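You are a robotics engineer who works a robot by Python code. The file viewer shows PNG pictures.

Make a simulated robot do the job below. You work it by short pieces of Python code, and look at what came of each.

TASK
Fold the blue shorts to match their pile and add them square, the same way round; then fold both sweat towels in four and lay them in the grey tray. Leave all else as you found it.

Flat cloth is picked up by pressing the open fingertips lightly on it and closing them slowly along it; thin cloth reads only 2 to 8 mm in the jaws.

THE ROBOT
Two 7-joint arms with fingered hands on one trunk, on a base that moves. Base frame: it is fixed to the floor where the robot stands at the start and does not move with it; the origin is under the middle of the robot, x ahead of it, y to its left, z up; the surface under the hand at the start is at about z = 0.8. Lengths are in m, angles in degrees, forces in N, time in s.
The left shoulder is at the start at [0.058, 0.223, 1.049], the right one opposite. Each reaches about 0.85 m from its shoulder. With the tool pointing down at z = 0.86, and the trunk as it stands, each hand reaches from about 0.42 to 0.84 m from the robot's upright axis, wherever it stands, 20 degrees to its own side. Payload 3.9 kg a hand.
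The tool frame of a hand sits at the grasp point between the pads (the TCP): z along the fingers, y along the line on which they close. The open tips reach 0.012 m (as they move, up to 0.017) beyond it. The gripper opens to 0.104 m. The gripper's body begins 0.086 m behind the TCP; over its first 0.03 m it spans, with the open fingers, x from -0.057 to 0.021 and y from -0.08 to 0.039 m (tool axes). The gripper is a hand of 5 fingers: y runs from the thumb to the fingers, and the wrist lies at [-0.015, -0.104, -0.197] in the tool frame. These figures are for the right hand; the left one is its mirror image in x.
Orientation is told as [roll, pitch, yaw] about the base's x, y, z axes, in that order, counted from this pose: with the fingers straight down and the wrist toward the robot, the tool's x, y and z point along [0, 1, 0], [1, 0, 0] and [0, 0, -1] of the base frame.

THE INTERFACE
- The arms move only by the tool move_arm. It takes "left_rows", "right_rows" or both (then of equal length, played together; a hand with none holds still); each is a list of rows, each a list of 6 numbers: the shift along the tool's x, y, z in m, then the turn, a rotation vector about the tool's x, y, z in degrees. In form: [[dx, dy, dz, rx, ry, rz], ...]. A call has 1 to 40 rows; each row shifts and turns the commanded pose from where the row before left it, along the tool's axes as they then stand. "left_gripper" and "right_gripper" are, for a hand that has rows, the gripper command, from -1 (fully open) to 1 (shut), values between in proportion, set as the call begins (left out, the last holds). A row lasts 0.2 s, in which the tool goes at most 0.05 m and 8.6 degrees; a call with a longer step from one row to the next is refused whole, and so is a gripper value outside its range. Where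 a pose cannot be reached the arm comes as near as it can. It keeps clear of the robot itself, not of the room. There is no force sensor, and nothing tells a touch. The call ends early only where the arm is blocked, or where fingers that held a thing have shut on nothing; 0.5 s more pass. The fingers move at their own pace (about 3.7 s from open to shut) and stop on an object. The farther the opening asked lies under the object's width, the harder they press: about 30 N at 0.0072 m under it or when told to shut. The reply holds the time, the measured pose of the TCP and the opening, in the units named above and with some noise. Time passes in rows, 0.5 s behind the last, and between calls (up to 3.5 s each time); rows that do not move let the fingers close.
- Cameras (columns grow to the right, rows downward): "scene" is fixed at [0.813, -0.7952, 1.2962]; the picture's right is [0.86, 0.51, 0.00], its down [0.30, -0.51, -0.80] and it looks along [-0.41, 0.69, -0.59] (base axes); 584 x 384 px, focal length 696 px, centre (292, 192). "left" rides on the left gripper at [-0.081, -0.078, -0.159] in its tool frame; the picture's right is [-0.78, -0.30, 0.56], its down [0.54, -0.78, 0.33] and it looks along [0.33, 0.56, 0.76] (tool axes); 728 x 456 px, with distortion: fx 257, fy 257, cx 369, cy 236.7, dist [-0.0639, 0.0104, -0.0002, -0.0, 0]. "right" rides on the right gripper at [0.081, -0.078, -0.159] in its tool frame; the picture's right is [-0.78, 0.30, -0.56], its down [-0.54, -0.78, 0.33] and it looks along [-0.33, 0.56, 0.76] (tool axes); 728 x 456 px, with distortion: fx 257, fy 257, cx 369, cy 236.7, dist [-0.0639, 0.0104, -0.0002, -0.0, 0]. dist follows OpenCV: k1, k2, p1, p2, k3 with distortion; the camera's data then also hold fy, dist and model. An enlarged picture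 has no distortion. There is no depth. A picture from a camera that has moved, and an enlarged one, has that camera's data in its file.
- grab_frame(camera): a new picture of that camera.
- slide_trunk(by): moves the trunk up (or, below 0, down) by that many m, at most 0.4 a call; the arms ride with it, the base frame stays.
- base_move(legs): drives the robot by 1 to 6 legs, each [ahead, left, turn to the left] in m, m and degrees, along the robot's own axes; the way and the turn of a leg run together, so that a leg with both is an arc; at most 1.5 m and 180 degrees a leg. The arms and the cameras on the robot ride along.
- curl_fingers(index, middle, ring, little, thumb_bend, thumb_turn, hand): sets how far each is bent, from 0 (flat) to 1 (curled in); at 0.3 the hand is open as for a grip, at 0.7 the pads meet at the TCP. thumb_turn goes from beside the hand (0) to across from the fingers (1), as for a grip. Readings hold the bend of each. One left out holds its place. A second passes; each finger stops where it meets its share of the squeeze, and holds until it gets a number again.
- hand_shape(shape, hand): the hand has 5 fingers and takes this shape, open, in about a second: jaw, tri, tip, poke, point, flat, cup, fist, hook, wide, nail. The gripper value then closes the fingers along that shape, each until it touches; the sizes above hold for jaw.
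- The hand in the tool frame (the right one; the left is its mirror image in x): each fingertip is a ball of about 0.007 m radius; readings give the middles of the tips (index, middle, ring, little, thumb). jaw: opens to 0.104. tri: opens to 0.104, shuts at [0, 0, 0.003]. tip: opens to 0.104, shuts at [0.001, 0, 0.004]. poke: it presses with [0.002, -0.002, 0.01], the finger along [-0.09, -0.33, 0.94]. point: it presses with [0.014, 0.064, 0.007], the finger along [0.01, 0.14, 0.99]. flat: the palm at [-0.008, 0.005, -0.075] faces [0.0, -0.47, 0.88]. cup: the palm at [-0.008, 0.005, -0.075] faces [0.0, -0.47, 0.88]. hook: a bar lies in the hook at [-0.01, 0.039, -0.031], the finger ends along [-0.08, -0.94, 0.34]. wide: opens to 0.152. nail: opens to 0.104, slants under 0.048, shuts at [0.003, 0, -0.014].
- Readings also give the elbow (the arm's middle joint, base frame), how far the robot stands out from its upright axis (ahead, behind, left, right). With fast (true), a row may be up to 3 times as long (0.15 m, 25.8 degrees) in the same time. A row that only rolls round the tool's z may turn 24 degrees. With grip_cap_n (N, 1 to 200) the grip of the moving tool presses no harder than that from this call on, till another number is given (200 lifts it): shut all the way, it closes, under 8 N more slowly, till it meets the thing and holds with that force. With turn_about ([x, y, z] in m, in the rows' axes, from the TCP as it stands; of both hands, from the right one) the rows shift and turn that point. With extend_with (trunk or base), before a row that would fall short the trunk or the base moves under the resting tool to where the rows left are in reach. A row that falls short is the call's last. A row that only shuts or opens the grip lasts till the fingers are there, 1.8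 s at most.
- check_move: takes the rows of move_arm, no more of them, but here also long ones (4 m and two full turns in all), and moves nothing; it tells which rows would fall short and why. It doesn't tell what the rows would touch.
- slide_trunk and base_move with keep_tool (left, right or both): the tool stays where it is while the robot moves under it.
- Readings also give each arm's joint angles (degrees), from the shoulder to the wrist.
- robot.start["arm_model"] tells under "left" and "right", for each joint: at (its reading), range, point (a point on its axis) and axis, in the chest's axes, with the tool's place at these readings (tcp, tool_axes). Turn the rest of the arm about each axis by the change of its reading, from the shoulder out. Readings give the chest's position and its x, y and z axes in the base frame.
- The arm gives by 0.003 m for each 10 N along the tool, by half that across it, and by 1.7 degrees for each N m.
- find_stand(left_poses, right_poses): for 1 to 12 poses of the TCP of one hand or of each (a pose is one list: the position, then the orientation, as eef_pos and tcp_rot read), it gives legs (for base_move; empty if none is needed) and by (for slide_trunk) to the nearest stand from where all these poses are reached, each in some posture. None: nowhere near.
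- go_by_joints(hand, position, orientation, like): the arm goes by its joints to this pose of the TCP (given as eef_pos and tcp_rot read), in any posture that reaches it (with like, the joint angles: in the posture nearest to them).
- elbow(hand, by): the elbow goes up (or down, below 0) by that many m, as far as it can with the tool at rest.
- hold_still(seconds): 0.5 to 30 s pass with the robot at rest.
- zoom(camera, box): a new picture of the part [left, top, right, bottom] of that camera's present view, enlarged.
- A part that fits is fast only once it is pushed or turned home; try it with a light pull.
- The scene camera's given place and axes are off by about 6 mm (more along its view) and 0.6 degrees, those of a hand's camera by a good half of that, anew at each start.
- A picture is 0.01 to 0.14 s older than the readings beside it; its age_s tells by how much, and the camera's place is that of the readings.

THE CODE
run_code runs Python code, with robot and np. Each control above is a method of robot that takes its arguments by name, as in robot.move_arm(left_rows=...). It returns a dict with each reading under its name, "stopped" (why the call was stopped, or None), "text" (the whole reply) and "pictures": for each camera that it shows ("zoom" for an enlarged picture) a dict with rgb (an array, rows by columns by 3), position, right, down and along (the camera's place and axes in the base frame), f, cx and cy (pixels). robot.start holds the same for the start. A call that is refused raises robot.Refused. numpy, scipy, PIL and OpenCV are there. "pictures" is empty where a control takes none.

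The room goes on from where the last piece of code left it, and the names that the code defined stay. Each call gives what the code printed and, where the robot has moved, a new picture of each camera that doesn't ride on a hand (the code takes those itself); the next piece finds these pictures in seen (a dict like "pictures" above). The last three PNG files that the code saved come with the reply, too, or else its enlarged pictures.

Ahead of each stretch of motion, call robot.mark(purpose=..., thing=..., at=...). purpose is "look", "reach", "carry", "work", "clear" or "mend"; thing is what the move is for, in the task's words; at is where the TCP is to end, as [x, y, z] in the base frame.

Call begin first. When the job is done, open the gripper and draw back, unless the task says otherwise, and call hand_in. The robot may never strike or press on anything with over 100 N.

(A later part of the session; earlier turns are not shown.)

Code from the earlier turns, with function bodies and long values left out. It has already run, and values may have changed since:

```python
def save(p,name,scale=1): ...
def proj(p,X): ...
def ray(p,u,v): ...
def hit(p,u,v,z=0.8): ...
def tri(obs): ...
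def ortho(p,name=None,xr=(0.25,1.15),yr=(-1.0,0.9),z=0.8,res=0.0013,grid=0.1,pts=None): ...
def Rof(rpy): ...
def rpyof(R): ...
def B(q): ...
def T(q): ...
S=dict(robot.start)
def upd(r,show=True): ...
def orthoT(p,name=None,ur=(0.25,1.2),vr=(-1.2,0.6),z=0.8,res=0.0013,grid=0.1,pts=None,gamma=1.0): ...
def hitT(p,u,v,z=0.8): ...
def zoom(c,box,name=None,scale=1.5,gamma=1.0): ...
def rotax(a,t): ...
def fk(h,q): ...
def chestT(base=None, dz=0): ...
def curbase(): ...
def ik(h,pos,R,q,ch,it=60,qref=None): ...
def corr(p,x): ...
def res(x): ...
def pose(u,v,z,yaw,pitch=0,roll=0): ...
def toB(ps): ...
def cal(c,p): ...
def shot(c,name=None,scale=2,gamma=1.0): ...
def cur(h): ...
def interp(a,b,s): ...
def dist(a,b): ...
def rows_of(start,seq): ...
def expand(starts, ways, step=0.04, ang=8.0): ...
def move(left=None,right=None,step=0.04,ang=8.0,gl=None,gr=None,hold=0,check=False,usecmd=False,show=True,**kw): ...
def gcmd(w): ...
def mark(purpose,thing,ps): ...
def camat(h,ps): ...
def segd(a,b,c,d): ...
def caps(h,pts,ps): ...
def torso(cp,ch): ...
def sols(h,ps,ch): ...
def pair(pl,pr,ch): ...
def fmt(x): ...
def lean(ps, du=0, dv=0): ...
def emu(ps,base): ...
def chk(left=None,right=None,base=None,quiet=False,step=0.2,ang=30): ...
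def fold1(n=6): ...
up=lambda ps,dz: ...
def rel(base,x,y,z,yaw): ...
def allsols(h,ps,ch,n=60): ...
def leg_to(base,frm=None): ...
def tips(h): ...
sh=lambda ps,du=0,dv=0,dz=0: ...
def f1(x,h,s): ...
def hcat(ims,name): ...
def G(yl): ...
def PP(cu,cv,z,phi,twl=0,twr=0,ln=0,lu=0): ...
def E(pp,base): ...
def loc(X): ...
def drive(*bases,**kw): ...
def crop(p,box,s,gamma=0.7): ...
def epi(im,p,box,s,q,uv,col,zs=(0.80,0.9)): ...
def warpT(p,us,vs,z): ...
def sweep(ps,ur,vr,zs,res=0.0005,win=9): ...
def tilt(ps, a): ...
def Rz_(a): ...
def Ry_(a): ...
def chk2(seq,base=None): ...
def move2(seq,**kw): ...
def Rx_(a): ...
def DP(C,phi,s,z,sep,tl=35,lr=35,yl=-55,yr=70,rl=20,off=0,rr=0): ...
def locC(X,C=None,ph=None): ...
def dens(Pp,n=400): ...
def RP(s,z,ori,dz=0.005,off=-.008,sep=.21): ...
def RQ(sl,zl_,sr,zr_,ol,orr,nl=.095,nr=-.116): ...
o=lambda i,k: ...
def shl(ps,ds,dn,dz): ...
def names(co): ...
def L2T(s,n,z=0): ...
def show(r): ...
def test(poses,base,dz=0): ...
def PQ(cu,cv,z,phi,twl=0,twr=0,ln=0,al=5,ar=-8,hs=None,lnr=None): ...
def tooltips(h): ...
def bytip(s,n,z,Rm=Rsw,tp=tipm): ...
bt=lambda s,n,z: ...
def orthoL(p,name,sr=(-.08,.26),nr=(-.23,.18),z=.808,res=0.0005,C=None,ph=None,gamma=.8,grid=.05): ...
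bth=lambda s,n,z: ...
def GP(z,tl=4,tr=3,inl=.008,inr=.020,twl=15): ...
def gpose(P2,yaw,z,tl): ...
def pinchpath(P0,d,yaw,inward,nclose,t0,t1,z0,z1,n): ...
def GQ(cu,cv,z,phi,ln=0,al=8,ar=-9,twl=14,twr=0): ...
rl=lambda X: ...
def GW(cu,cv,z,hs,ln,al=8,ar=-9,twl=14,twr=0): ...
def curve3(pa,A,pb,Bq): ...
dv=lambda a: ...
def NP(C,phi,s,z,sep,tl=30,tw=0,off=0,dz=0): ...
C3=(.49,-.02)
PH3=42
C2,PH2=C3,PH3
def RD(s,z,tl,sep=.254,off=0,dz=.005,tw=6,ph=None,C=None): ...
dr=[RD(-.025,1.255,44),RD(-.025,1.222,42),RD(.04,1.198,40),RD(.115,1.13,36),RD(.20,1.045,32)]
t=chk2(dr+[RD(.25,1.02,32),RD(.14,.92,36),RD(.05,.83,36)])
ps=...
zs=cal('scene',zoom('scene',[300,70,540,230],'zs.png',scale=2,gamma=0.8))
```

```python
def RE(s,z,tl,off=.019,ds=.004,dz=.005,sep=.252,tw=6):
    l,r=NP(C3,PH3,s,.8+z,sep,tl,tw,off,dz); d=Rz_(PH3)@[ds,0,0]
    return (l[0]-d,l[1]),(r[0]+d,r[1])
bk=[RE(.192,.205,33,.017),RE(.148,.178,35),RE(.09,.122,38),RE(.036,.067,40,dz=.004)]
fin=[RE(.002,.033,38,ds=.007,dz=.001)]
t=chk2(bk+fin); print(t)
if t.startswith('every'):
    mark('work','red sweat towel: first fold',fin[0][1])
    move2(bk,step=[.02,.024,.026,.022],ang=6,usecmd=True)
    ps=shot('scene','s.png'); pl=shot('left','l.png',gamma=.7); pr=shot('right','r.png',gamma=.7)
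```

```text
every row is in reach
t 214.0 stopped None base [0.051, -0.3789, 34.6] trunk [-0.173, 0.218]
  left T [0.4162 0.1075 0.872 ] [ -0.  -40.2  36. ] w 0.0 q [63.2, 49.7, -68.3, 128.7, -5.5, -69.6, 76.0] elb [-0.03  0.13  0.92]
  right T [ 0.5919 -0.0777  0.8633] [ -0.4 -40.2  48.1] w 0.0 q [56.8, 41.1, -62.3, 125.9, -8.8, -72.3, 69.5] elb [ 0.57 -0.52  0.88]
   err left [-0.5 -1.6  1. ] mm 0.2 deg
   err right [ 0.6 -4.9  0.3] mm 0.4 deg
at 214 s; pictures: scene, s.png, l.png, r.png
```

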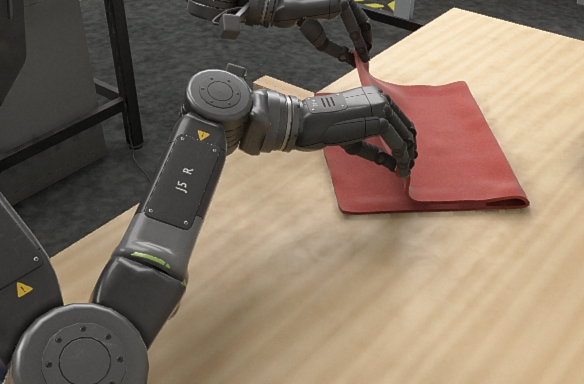

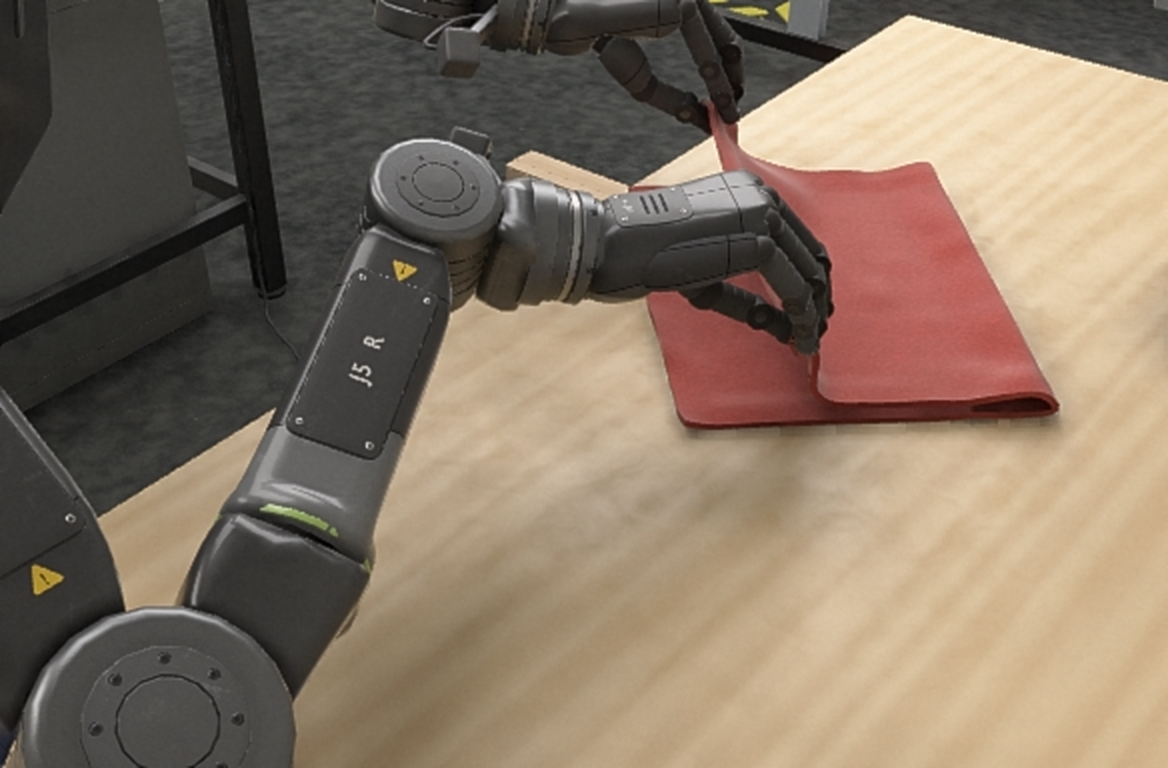

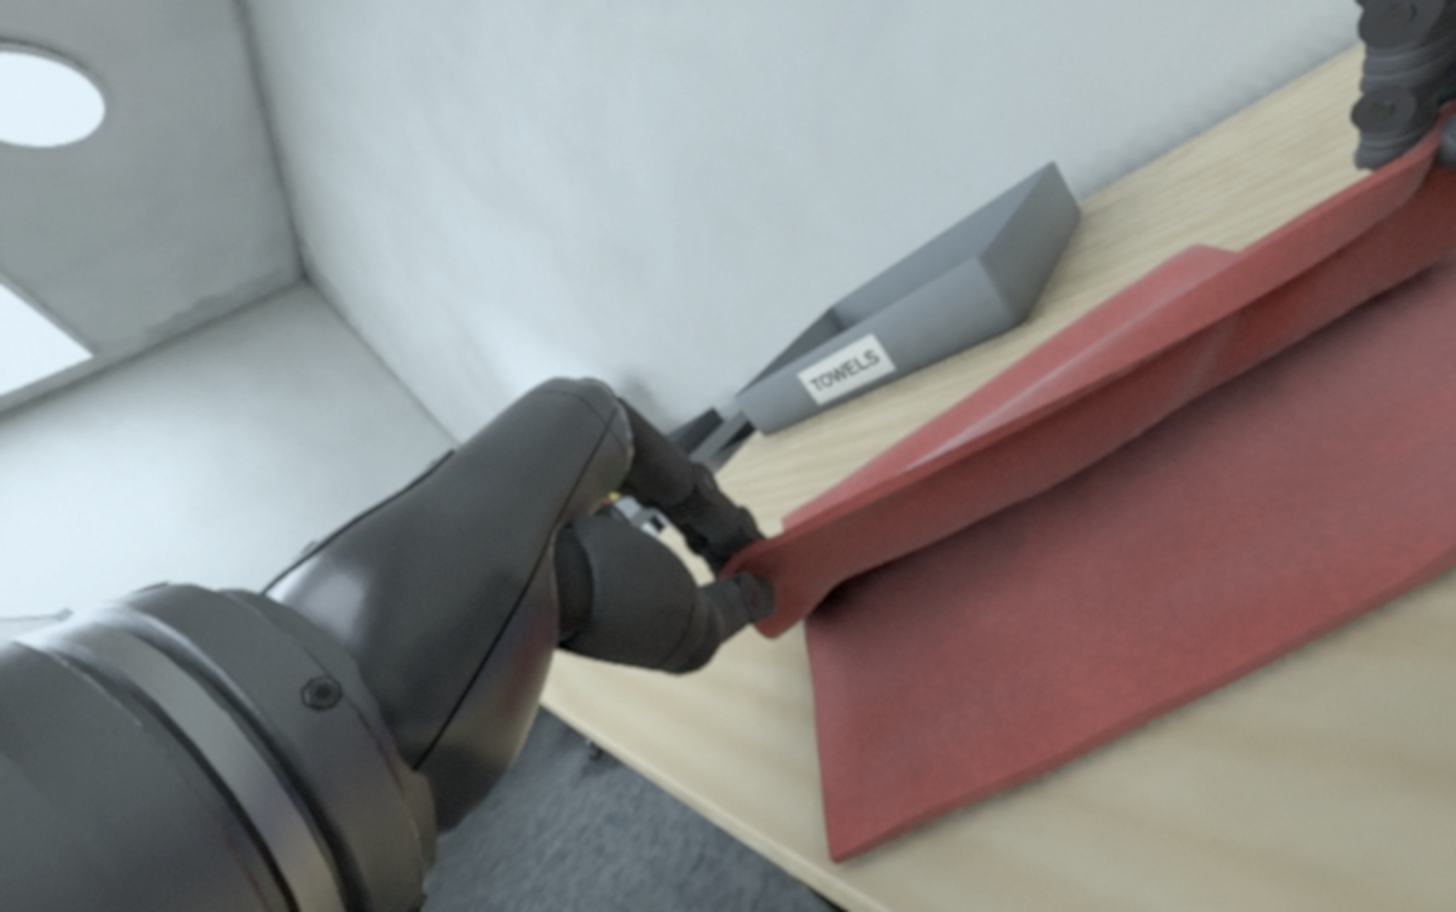

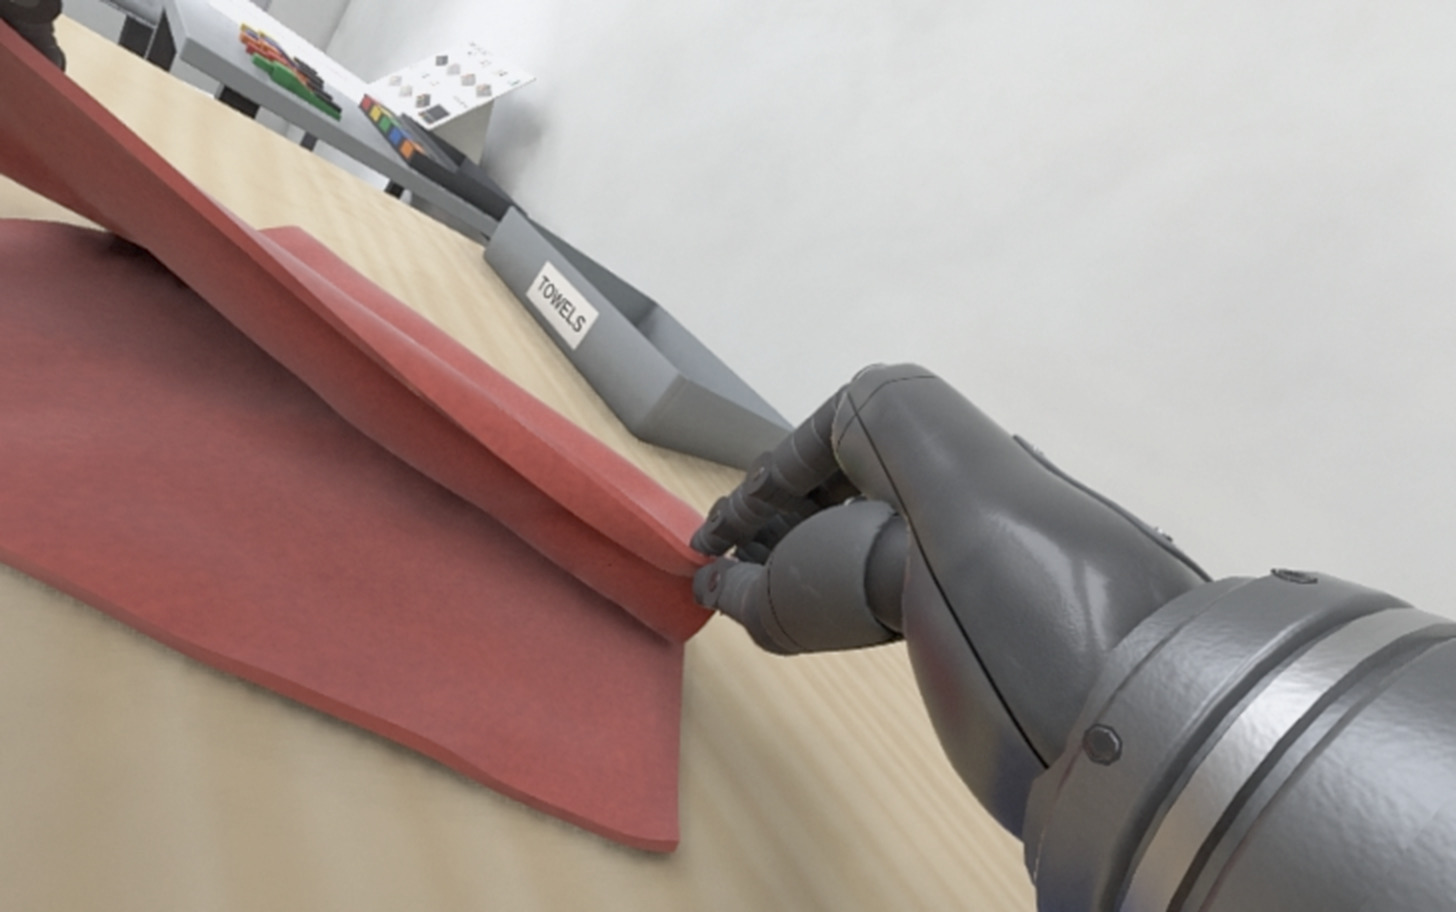

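```python
for nm,obs in [('Ql',[(pl,835/2,858/2),(ps,631/2,187/2)]),('Qr',[(pr,677/2,848/2),(ps,686/2,426/2)]),('crease l',[(pr,297/2,227/2),(ps,929/2,163/2),(pl,785/2,519/2)]),('crease r',[(pl,1196/2,245/2),(ps,1050/2,398/2)])]:
    X,e=tri(obs); print(nm,locC(T(X)),e)
print('Ql',locC(hitT(pl,835/2,858/2,.802)),'Qr',locC(hitT(pr,677/2,848/2,.803)),'crease r',locC(hitT(ps,1059/2,406/2,.81)),'crease l',locC(hitT(ps,933/2,167/2,.812)))
print(locC(cur('left')[0]),locC(cur('right')[0]),T(S['right_elbow']))
print([locC(hitT(pl,q[0]/2,q[1]/2,.803)).tolist() for q in [(810,630),(1100,742),(1400,590)]],[locC(hitT(pr,q[0]/2,q[1]/2,.803)).tolist() for q in [(683,650),(400,735),(20,562)]])
```

```text
Ql [-0.03   0.161  0.004] [array([-3.3, -4.4]), array([-1.3,  1.4])]
Qr [-0.025 -0.132  0.004] [array([ 0.4, -3.3]), array([-1.2,  0.8])]
crease l [0.197 0.164 0.018] [array([4.3, 2.1]), array([-1.3,  0.4]), array([-2.2,  1.1])]
crease r [ 0.188 -0.138  0.018] [array([-1.4, -0.6]), array([-0.7,  1.2])]
Ql [-0.032  0.161  0.002] Qr [-0.026 -0.133  0.003] crease r [ 0.198 -0.133  0.01 ] crease l [0.205 0.17  0.012]
[0.031 0.144 0.072] [ 0.037 -0.111  0.063] [ 0.57328449 -0.51583901  0.88      ]
[[0.083, 0.159, 0.003], [-0.035, 0.076, 0.003], [-0.035, 0.0, 0.003]] [[0.065, -0.13, 0.003], [-0.032, -0.048, 0.003], [-0.037, 0.037, 0.003]]
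at 214 s; pictures: none, as the robot has not moved
```

```python
fin=[RE(.012,.046,32,ds=.006,dz=.002),RE(-.005,.029,26,ds=.009,dz=0)]
print(chk2(fin))
move2(fin,step=[.014,.01],ang=4,usecmd=True)
ps=shot('scene','s.png'); pl=shot('left','l.png',gamma=.7); pr=shot('right','r.png',gamma=.7)
print('Ql',locC(hitT(ps,631/2,187/2,.803)))
```

```text
every row is in reach
t 216.0 stopped None base [0.051, -0.3789, 34.6] trunk [-0.173, 0.218]
  left T [0.3821 0.0766 0.8294] [  0.2 -26.2  36.1] w 0.0 q [63.8, 50.4, -70.0, 132.8, 7.8, -77.1, 73.3] elb [-0.03  0.14  0.92]
  right T [ 0.5652 -0.1013  0.8299] [ -0.3 -26.4  47.9] w 0.0 q [57.3, 40.7, -61.6, 128.4, 5.2, -80.8, 65.6] elb [ 0.57 -0.51  0.88]
   err left [-0.5 -1.8  0.4] mm 0.3 deg
   err right [ 0.6 -4.4  0.9] mm 0.5 deg
Ql [-0.027  0.168  0.003]
at 217 s; pictures: scene, s.png, l.png, r.png
```

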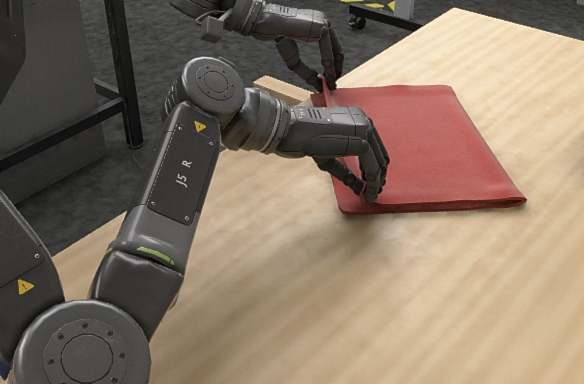

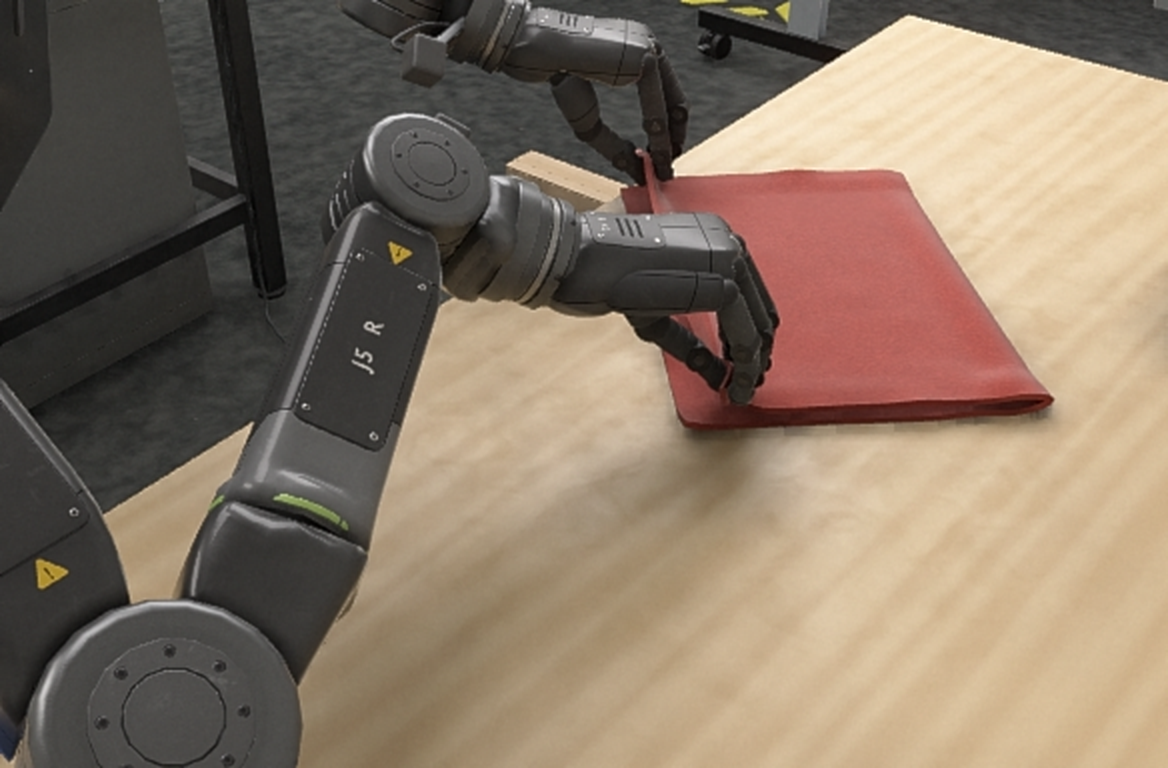

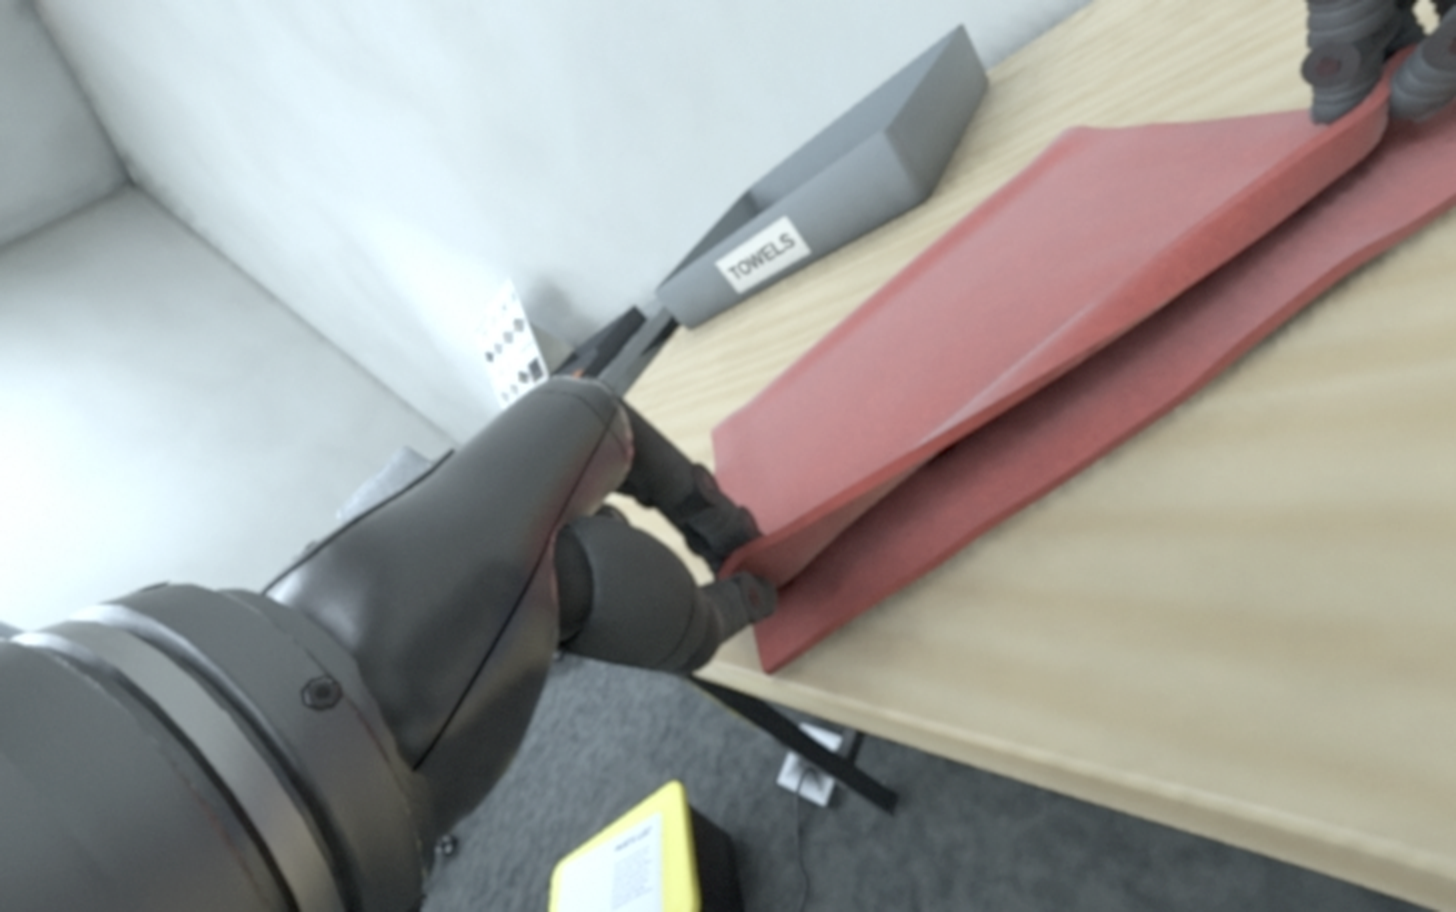

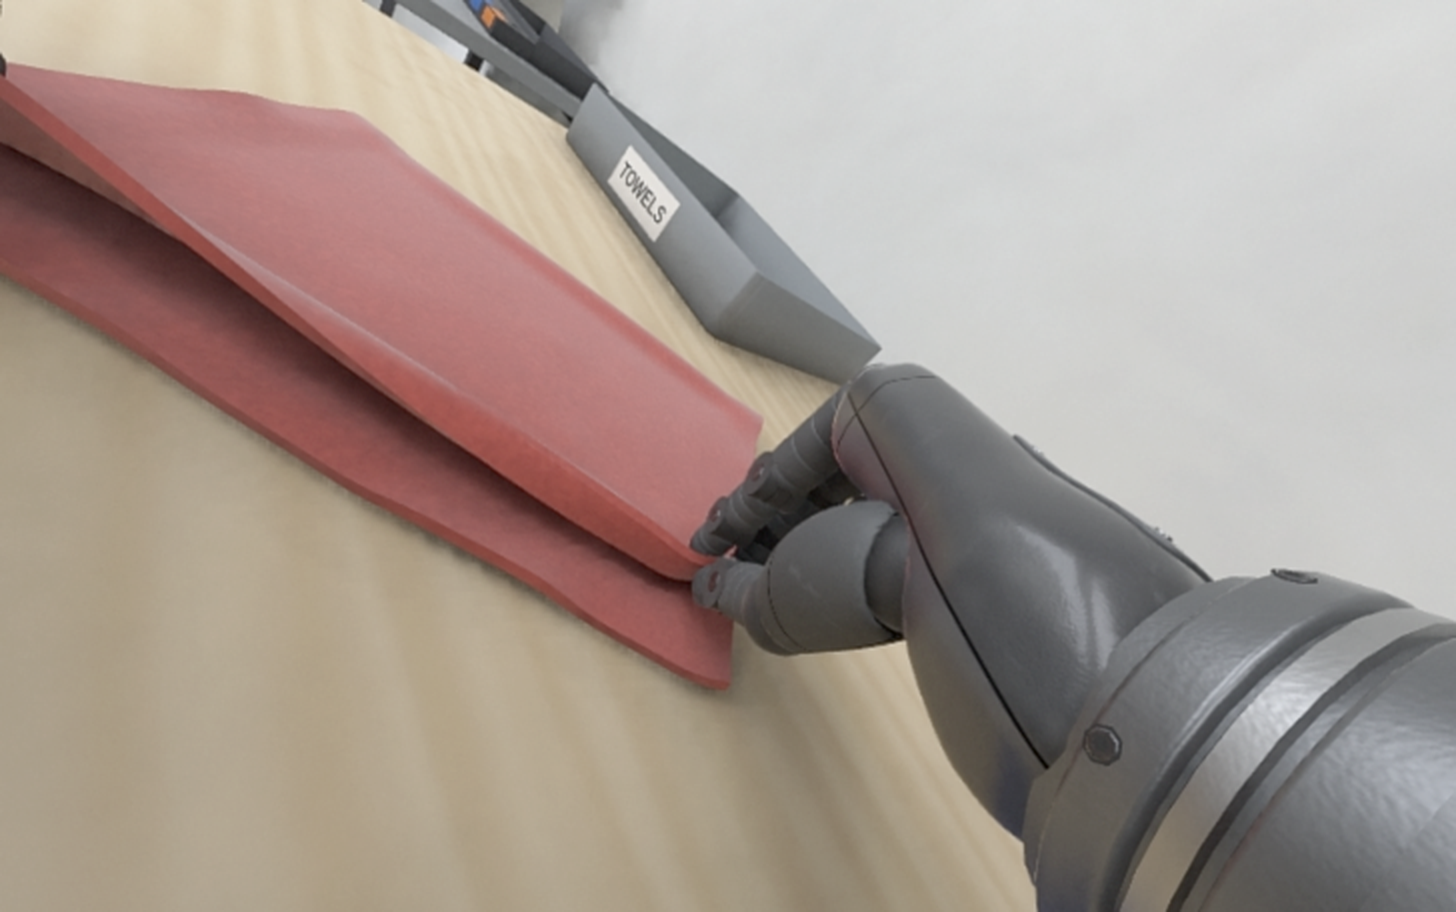

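```python
r1=[RE(-.014,.039,24,ds=.009,dz=0)]; r2=[RE(-.025,.06,18,ds=.008,dz=0),RE(-.005,.10,10,ds=.004,dz=0,tw=14)]
print(chk2(r1+r2))
mark('clear','red sweat towel',r2[-1][1])
move2(r1,step=.003,gl=gcmd(.04),gr=gcmd(.04),usecmd=True)
move2(r2,step=[.012,.024],ang=6,usecmd=True)
ps=shot('scene','s.png'); pl=shot('left','l.png',gamma=.7); pr=shot('right','r.png',gamma=.7)
```

```text
every row is in reach
t 218.1 stopped None base [0.051, -0.3789, 34.6] trunk [-0.173, 0.218]
  left T [0.3751 0.0713 0.8396] [  0.1 -24.2  36. ] w 0.0408 q [65.7, 50.7, -68.5, 134.7, 12.9, -79.7, 72.0] elb [-0.03  0.14  0.93]
  right T [ 0.5587 -0.1073  0.839 ] [ -0.  -24.1  47.7] w 0.0408 q [60.0, 40.9, -61.3, 130.1, 10.1, -84.2, 65.6] elb [ 0.58 -0.51  0.89]
   err left [-0.8 -1.1  0.6] mm 0.2 deg
   err right [ 0.8 -4.4 -0. ] mm 0.3 deg
t 219.5 stopped None base [0.051, -0.3789, 34.6] trunk [-0.173, 0.218]
  left T [0.386  0.0805 0.9003] [-0.1 -9.8 27.8] w 0.0405 q [80.4, 48.8, -61.0, 124.7, 48.7, -81.4, 54.2] elb [-0.    0.16  0.98]
  right T [ 0.5612 -0.1046  0.9005] [ -0.2 -10.1  55.8] w 0.0405 q [72.7, 38.3, -51.8, 122.8, 41.6, -90.8, 51.0] elb [ 0.6  -0.47  0.94]
   err left [-0.3 -1.2  0.3] mm 0.3 deg
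   err right [ 0.3 -4.4  0.5] mm 0.3 deg
at 219 s; pictures: scene, s.png, l.png, r.png
```

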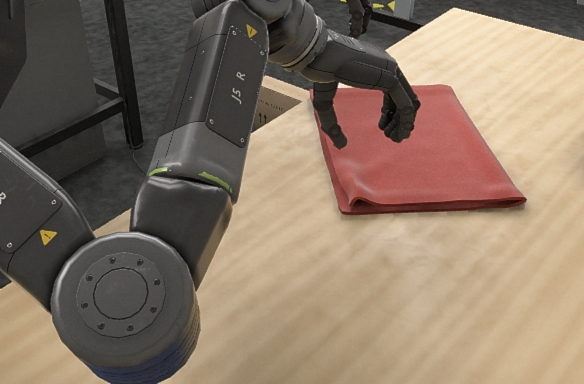

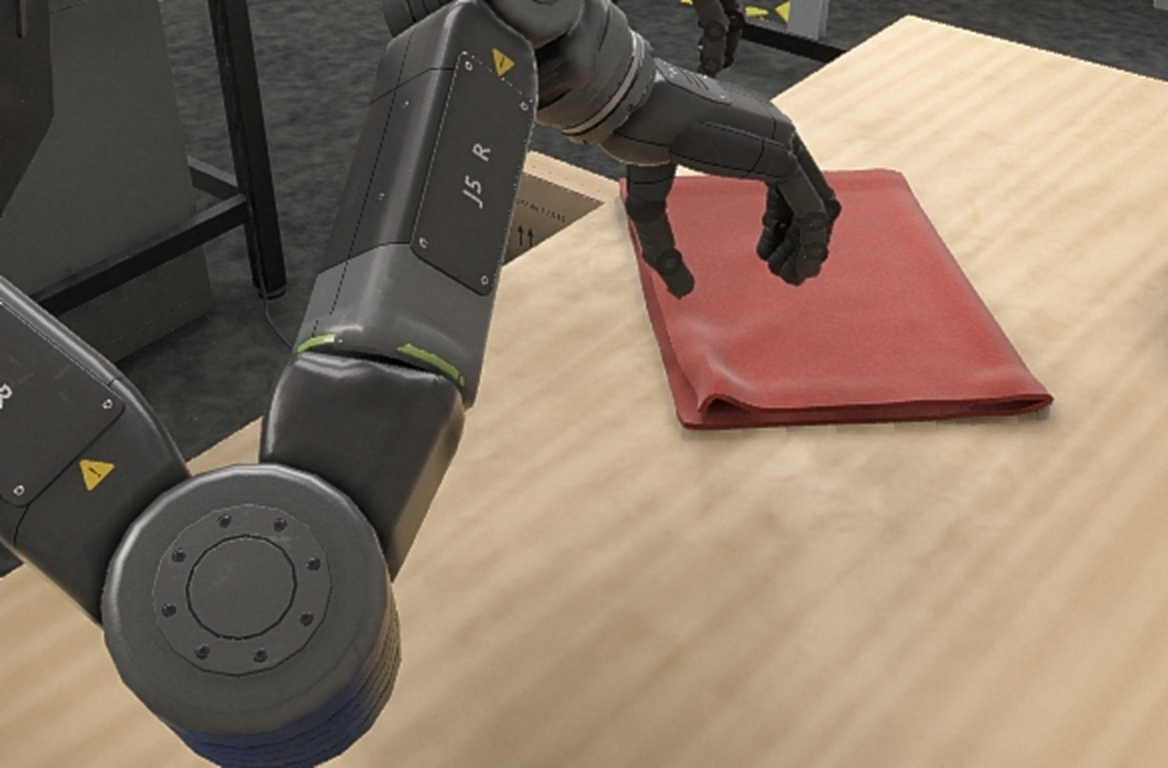

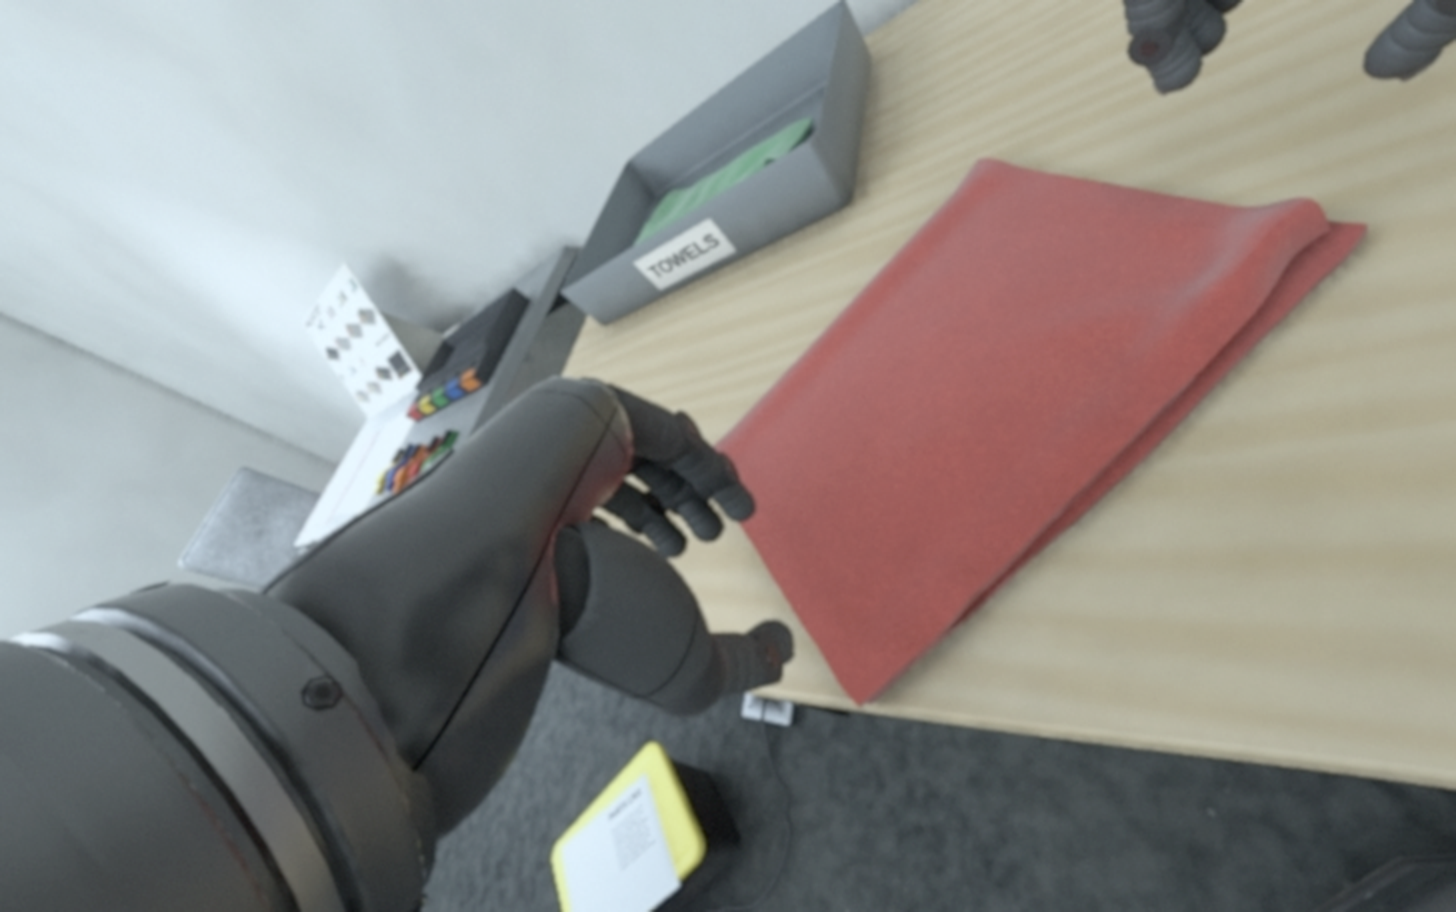

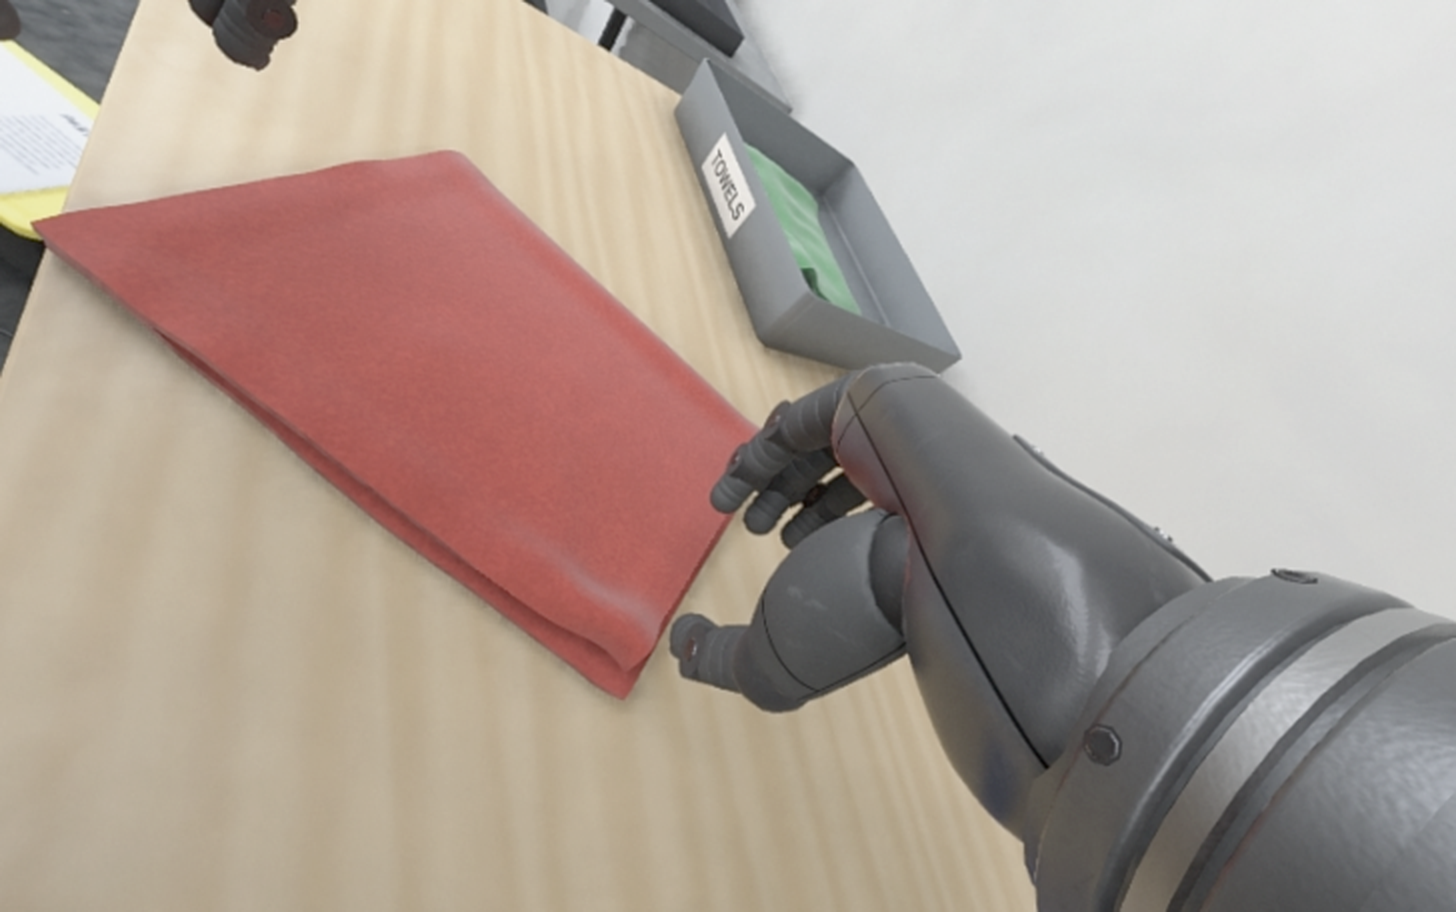

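```python
orthoL(pl,'o1.png',nr=(-.19,.22),z=.806); orthoL(pr,'o2.png',nr=(-.19,.22),z=.806)
for nm,obs in [('Ul',[(pl,863/2,703/2),(pr,32/2,223/2)]),('Qr',[(pr,624/2,698/2),(pl,1366/2,225/2),(ps,686/2,426/2)]),('Ur',[(pr,628/2,669/2),(pl,1329/2,230/2),(ps,701/2,412/2)]),('crease l',[(pr,458/2,152/2),(ps,900/2,172/2)]),('crease r',[(pl,982/2,160/2),(ps,1048/2,396/2)])]:
    X,e=tri(obs); print(nm,locC(T(X)),e)
print(cur('left')[0],cur('right')[0],curbase())
```

```text
Ul [-0.045  0.158  0.02 ] [array([0.6, 0.8]), array([ 1.3, -0.5])]
Qr [-0.026 -0.133  0.006] [array([ 3.5, -1.1]), array([-2. ,  2.7]), array([-2. , -0.1])]
Ur [-0.017 -0.125  0.009] [array([ 2.3, -0.4]), array([-3.3,  1.2]), array([-2.3,  0.3])]
crease l [0.182 0.179 0.003] [array([ 0.2, -0.6]), array([-0.2,  0.5])]
crease r [ 0.191 -0.129  0.014] [array([-0.5, -0.3]), array([-0.5,  0.5])]
[0.38598868 0.08054339 0.9003    ] [ 0.56116872 -0.10455388  0.9005    ] [ 0.10130751 -0.36865024 42.3       ]
at 219 s; pictures: o1.png, o2.png
```

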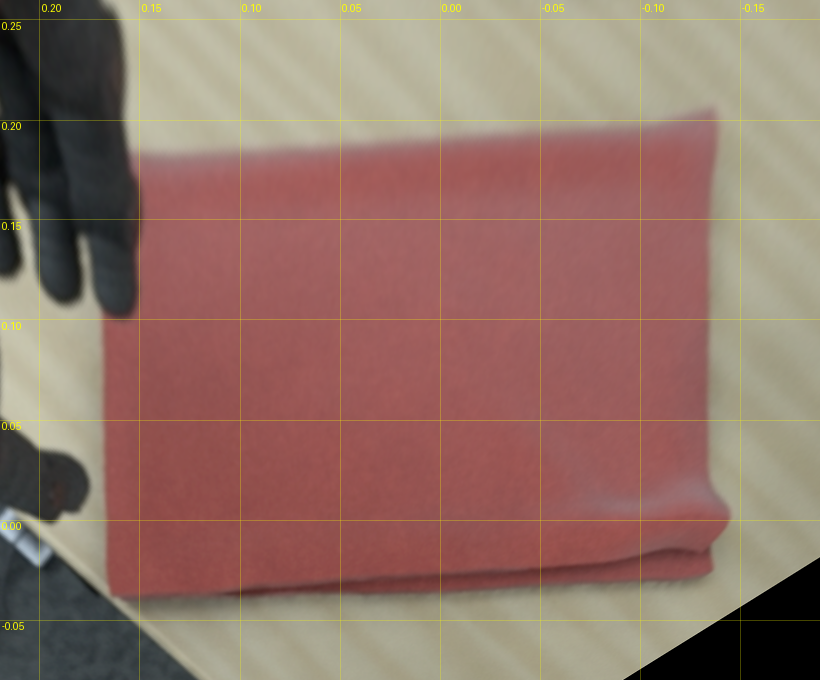

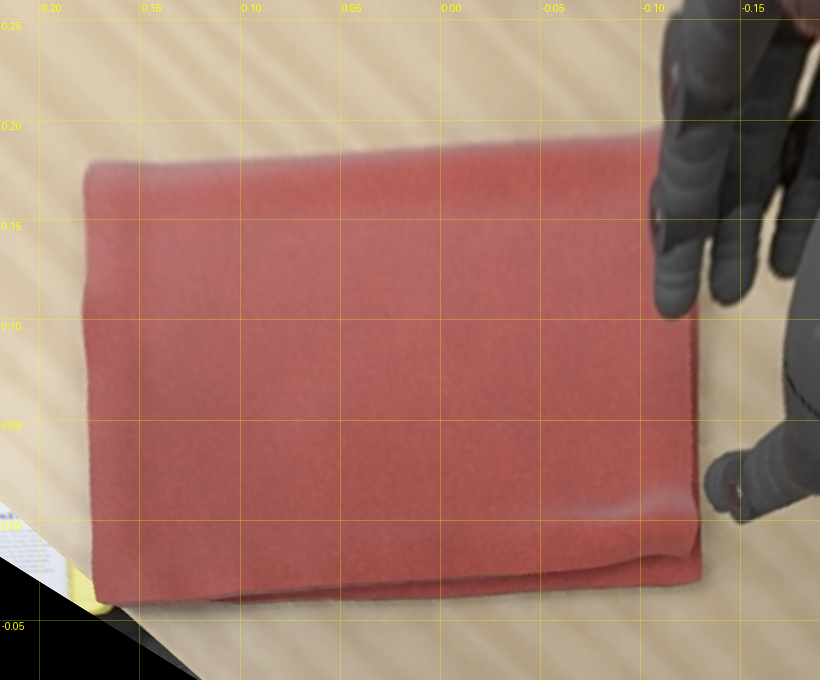

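```python
yR=PH3+1.0; yL=yR-180+14
dR=dv(yR)[:2]; dL=dv(yL)[:2]
gR0=L2T(-.0145,.009)[:2]; gL0=L2T(.1685,.011)[:2]
BP=(0.078,0.112,-10)
hv=(gpose(gL0,yL,.875,6),gpose(gR0,yR,.875,5)); he=E(hv,BP)
print(he[0][0],he[1][0])
t=chk2([he]); print(t)
if t.startswith('every'):
    mark('reach','red sweat towel: middle of both sides for the second fold',hv[1])
    move2([he],step=.035,ang=8.3,gl=gcmd(.042),gr=gcmd(.054),usecmd=True)
    drive(BP)
    pl=shot('left','l.png',gamma=.8); pr=shot('right',None); ps=shot('scene')
    print(cur('left')[0]-hv[0][0],cur('right')[0]-hv[1][0])
    orthoL(pl,'o1.png',nr=(-.19,.22),z=.808); orthoL(pr,'o2.png',nr=(-.19,.22),z=.804)
```

```text
[0.4340952  0.04381322 0.875     ] [ 0.44981068 -0.13852171  0.875     ]
every row is in reach
t 222.3 stopped None base [0.051, -0.3789, 34.6] trunk [-0.173, 0.218]
  left T [0.4336 0.0423 0.8759] [  0.2  -5.8 -71. ] w 0.0423 q [84.1, 27.8, -59.6, 74.1, 110.2, -92.1, -66.7] elb [0.12 0.13 0.98]
  right T [ 0.4508 -0.1425  0.875 ] [-0.1 -5.2 95.1] w 0.0525 q [68.8, 43.1, -51.5, 131.5, 65.1, -77.8, 23.9] elb [ 0.6  -0.51  0.93]
   err left [-0.5 -1.5  0.9] mm 0.4 deg
   err right [ 0.9 -4.   0. ] mm 0.3 deg
t 225.6 stopped None base [0.0901, 0.0995, -17.8] trunk [-0.174, 0.217]
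  left T [0.608  0.0971 0.8757] [   0.2   -5.9 -123.1] w 0.0423 q [84.1, 27.8, -59.6, 74.0, 110.2, -91.9, -66.5] elb [0.48 0.4  0.98]
  right T [ 0.4723 -0.0293  0.875 ] [-0.1 -5.1 42.7] w 0.0525 q [68.7, 43.1, -51.5, 131.5, 65.1, -77.8, 23.9] elb [ 0.27 -0.37  0.93]
base T [  0.076   0.111 -10.1  ]
[ 0.0001077  -0.00378805  0.0007    ] [-0.00092    -0.00627067  0.        ]
at 226 s; pictures: scene, l.png, o1.png, o2.png
```

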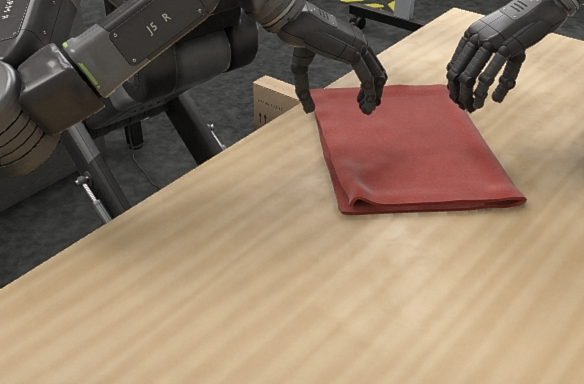

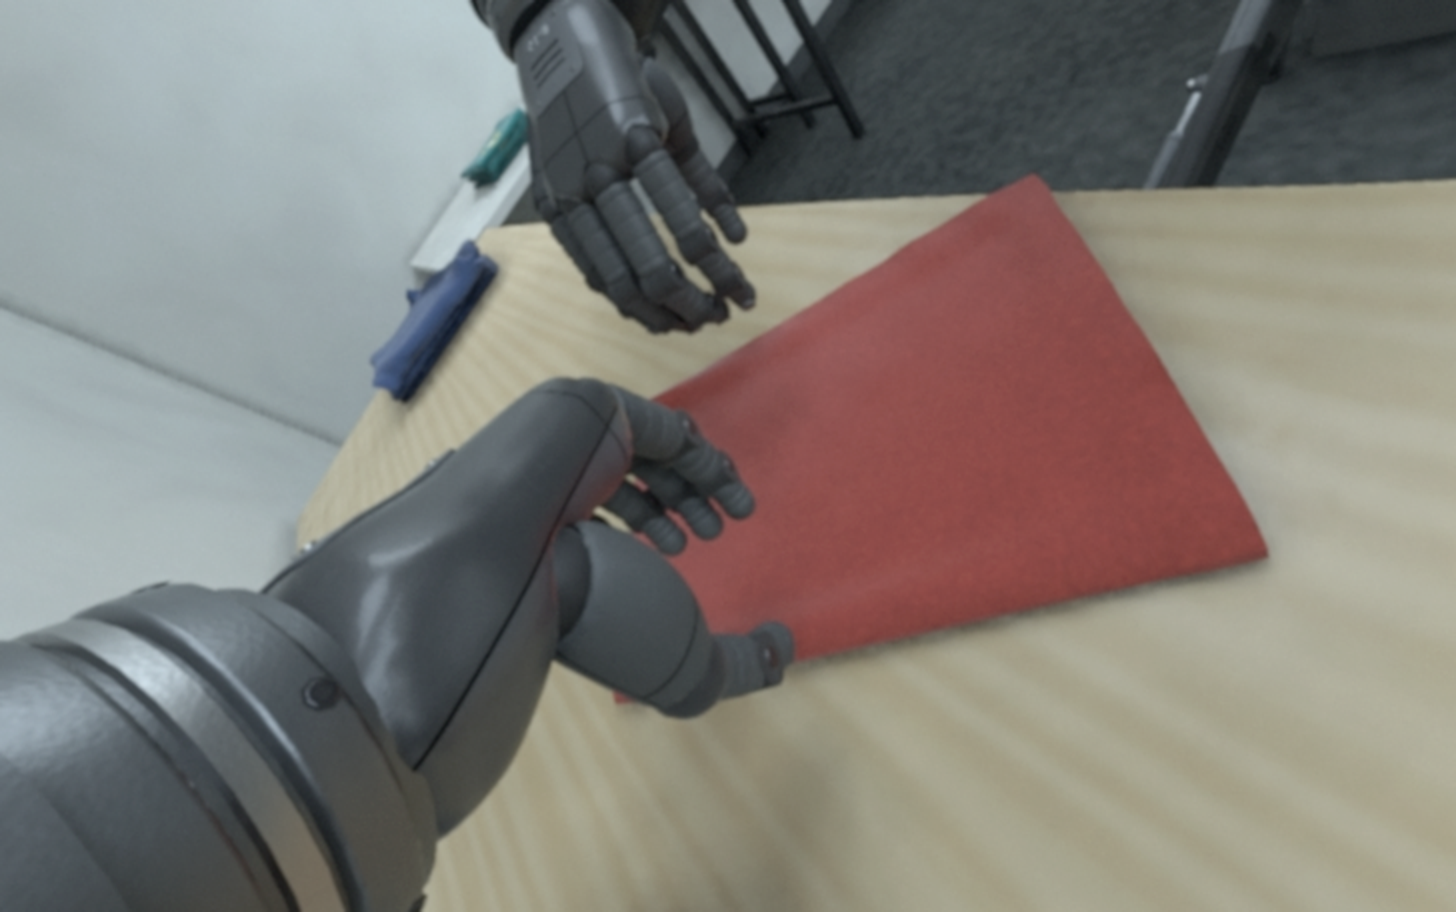

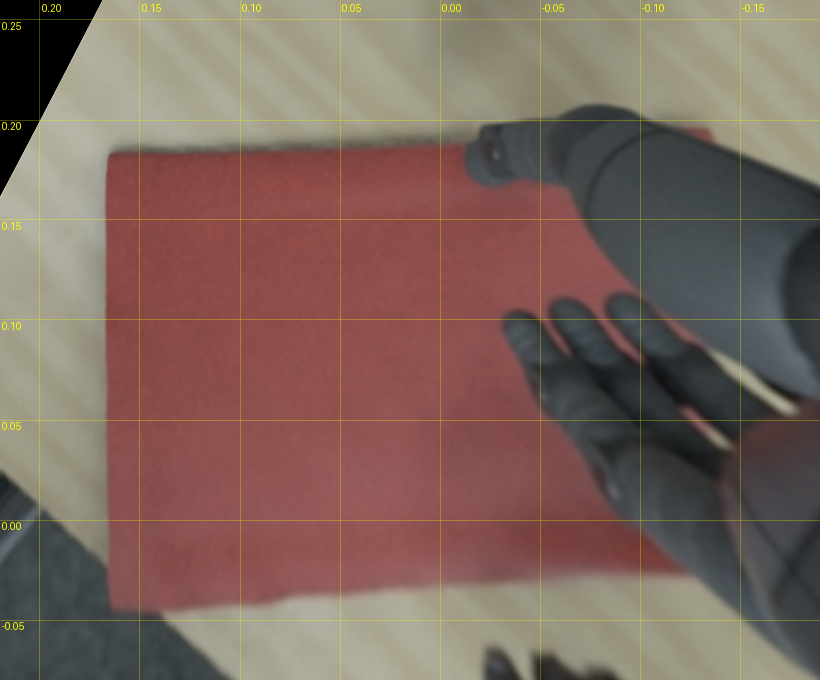

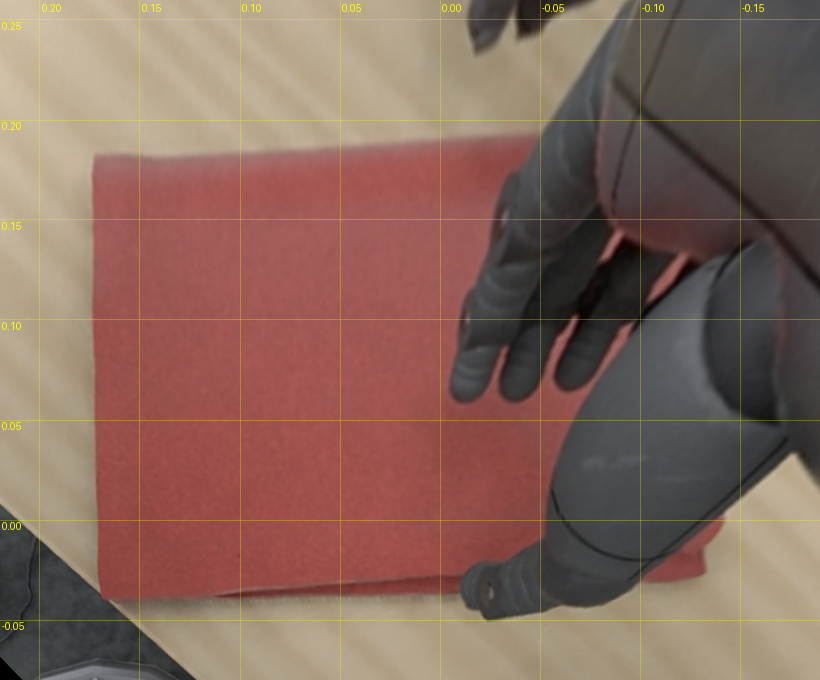

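```python
gR0=L2T(-.0135,.009)[:2]; gL0=L2T(.172,.009)[:2]
dn=[(gpose(gL0,yL,.835,8),gpose(gR0,yR,.835,7)),(gpose(gL0,yL,.8135,8),gpose(gR0,yR,.8138,7))]
mark('reach','red sweat towel: middle of both sides for the second fold',dn[-1][1])
move2(dn,step=[.022,.008],usecmd=False)
tl_,tr_=[locC(t) for t in tips('left')],[locC(t) for t in tips('right')]; print(tl_); print(tr_)
zr=cal('right',zoom('right',[260,180,480,400],'zr0.png',scale=1.5,gamma=0.7))
zl=cal('left',zoom('left',[260,180,480,400],'zl0.png',scale=1.5,gamma=0.7))
```

```text
t 226.9 stopped None base [0.0901, 0.0996, -17.8] trunk [-0.174, 0.217]
  left T [0.6118 0.1015 0.8154] [   0.2   -8.  -123.1] w 0.0425 q [77.5, 27.9, -59.4, 71.1, 108.3, -89.1, -73.4] elb [0.47 0.4  0.95]
  right T [ 0.4737 -0.0224  0.8161] [-0.1 -7.1 43.1] w 0.0525 q [59.4, 44.3, -55.2, 130.9, 55.1, -69.2, 21.1] elb [ 0.25 -0.37  0.9 ]
   err left [ 0.  -0.3  1.9] mm 0.2 deg
   err right [-0.3 -0.1  2.3] mm 0.2 deg
[array([0.143, 0.007, 0.016]), array([ 0.147, -0.009,  0.015]), array([ 0.151, -0.025,  0.02 ]), array([ 0.156, -0.04 ,  0.032]), array([0.198, 0.016, 0.009])]
[array([0.02 , 0.016, 0.016]), array([ 0.021, -0.002,  0.016]), array([ 0.021, -0.019,  0.02 ]), array([ 0.022, -0.032,  0.033]), array([-0.047,  0.009,  0.009])]
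at 227 s; pictures: scene, zr0.png, zl0.png
```

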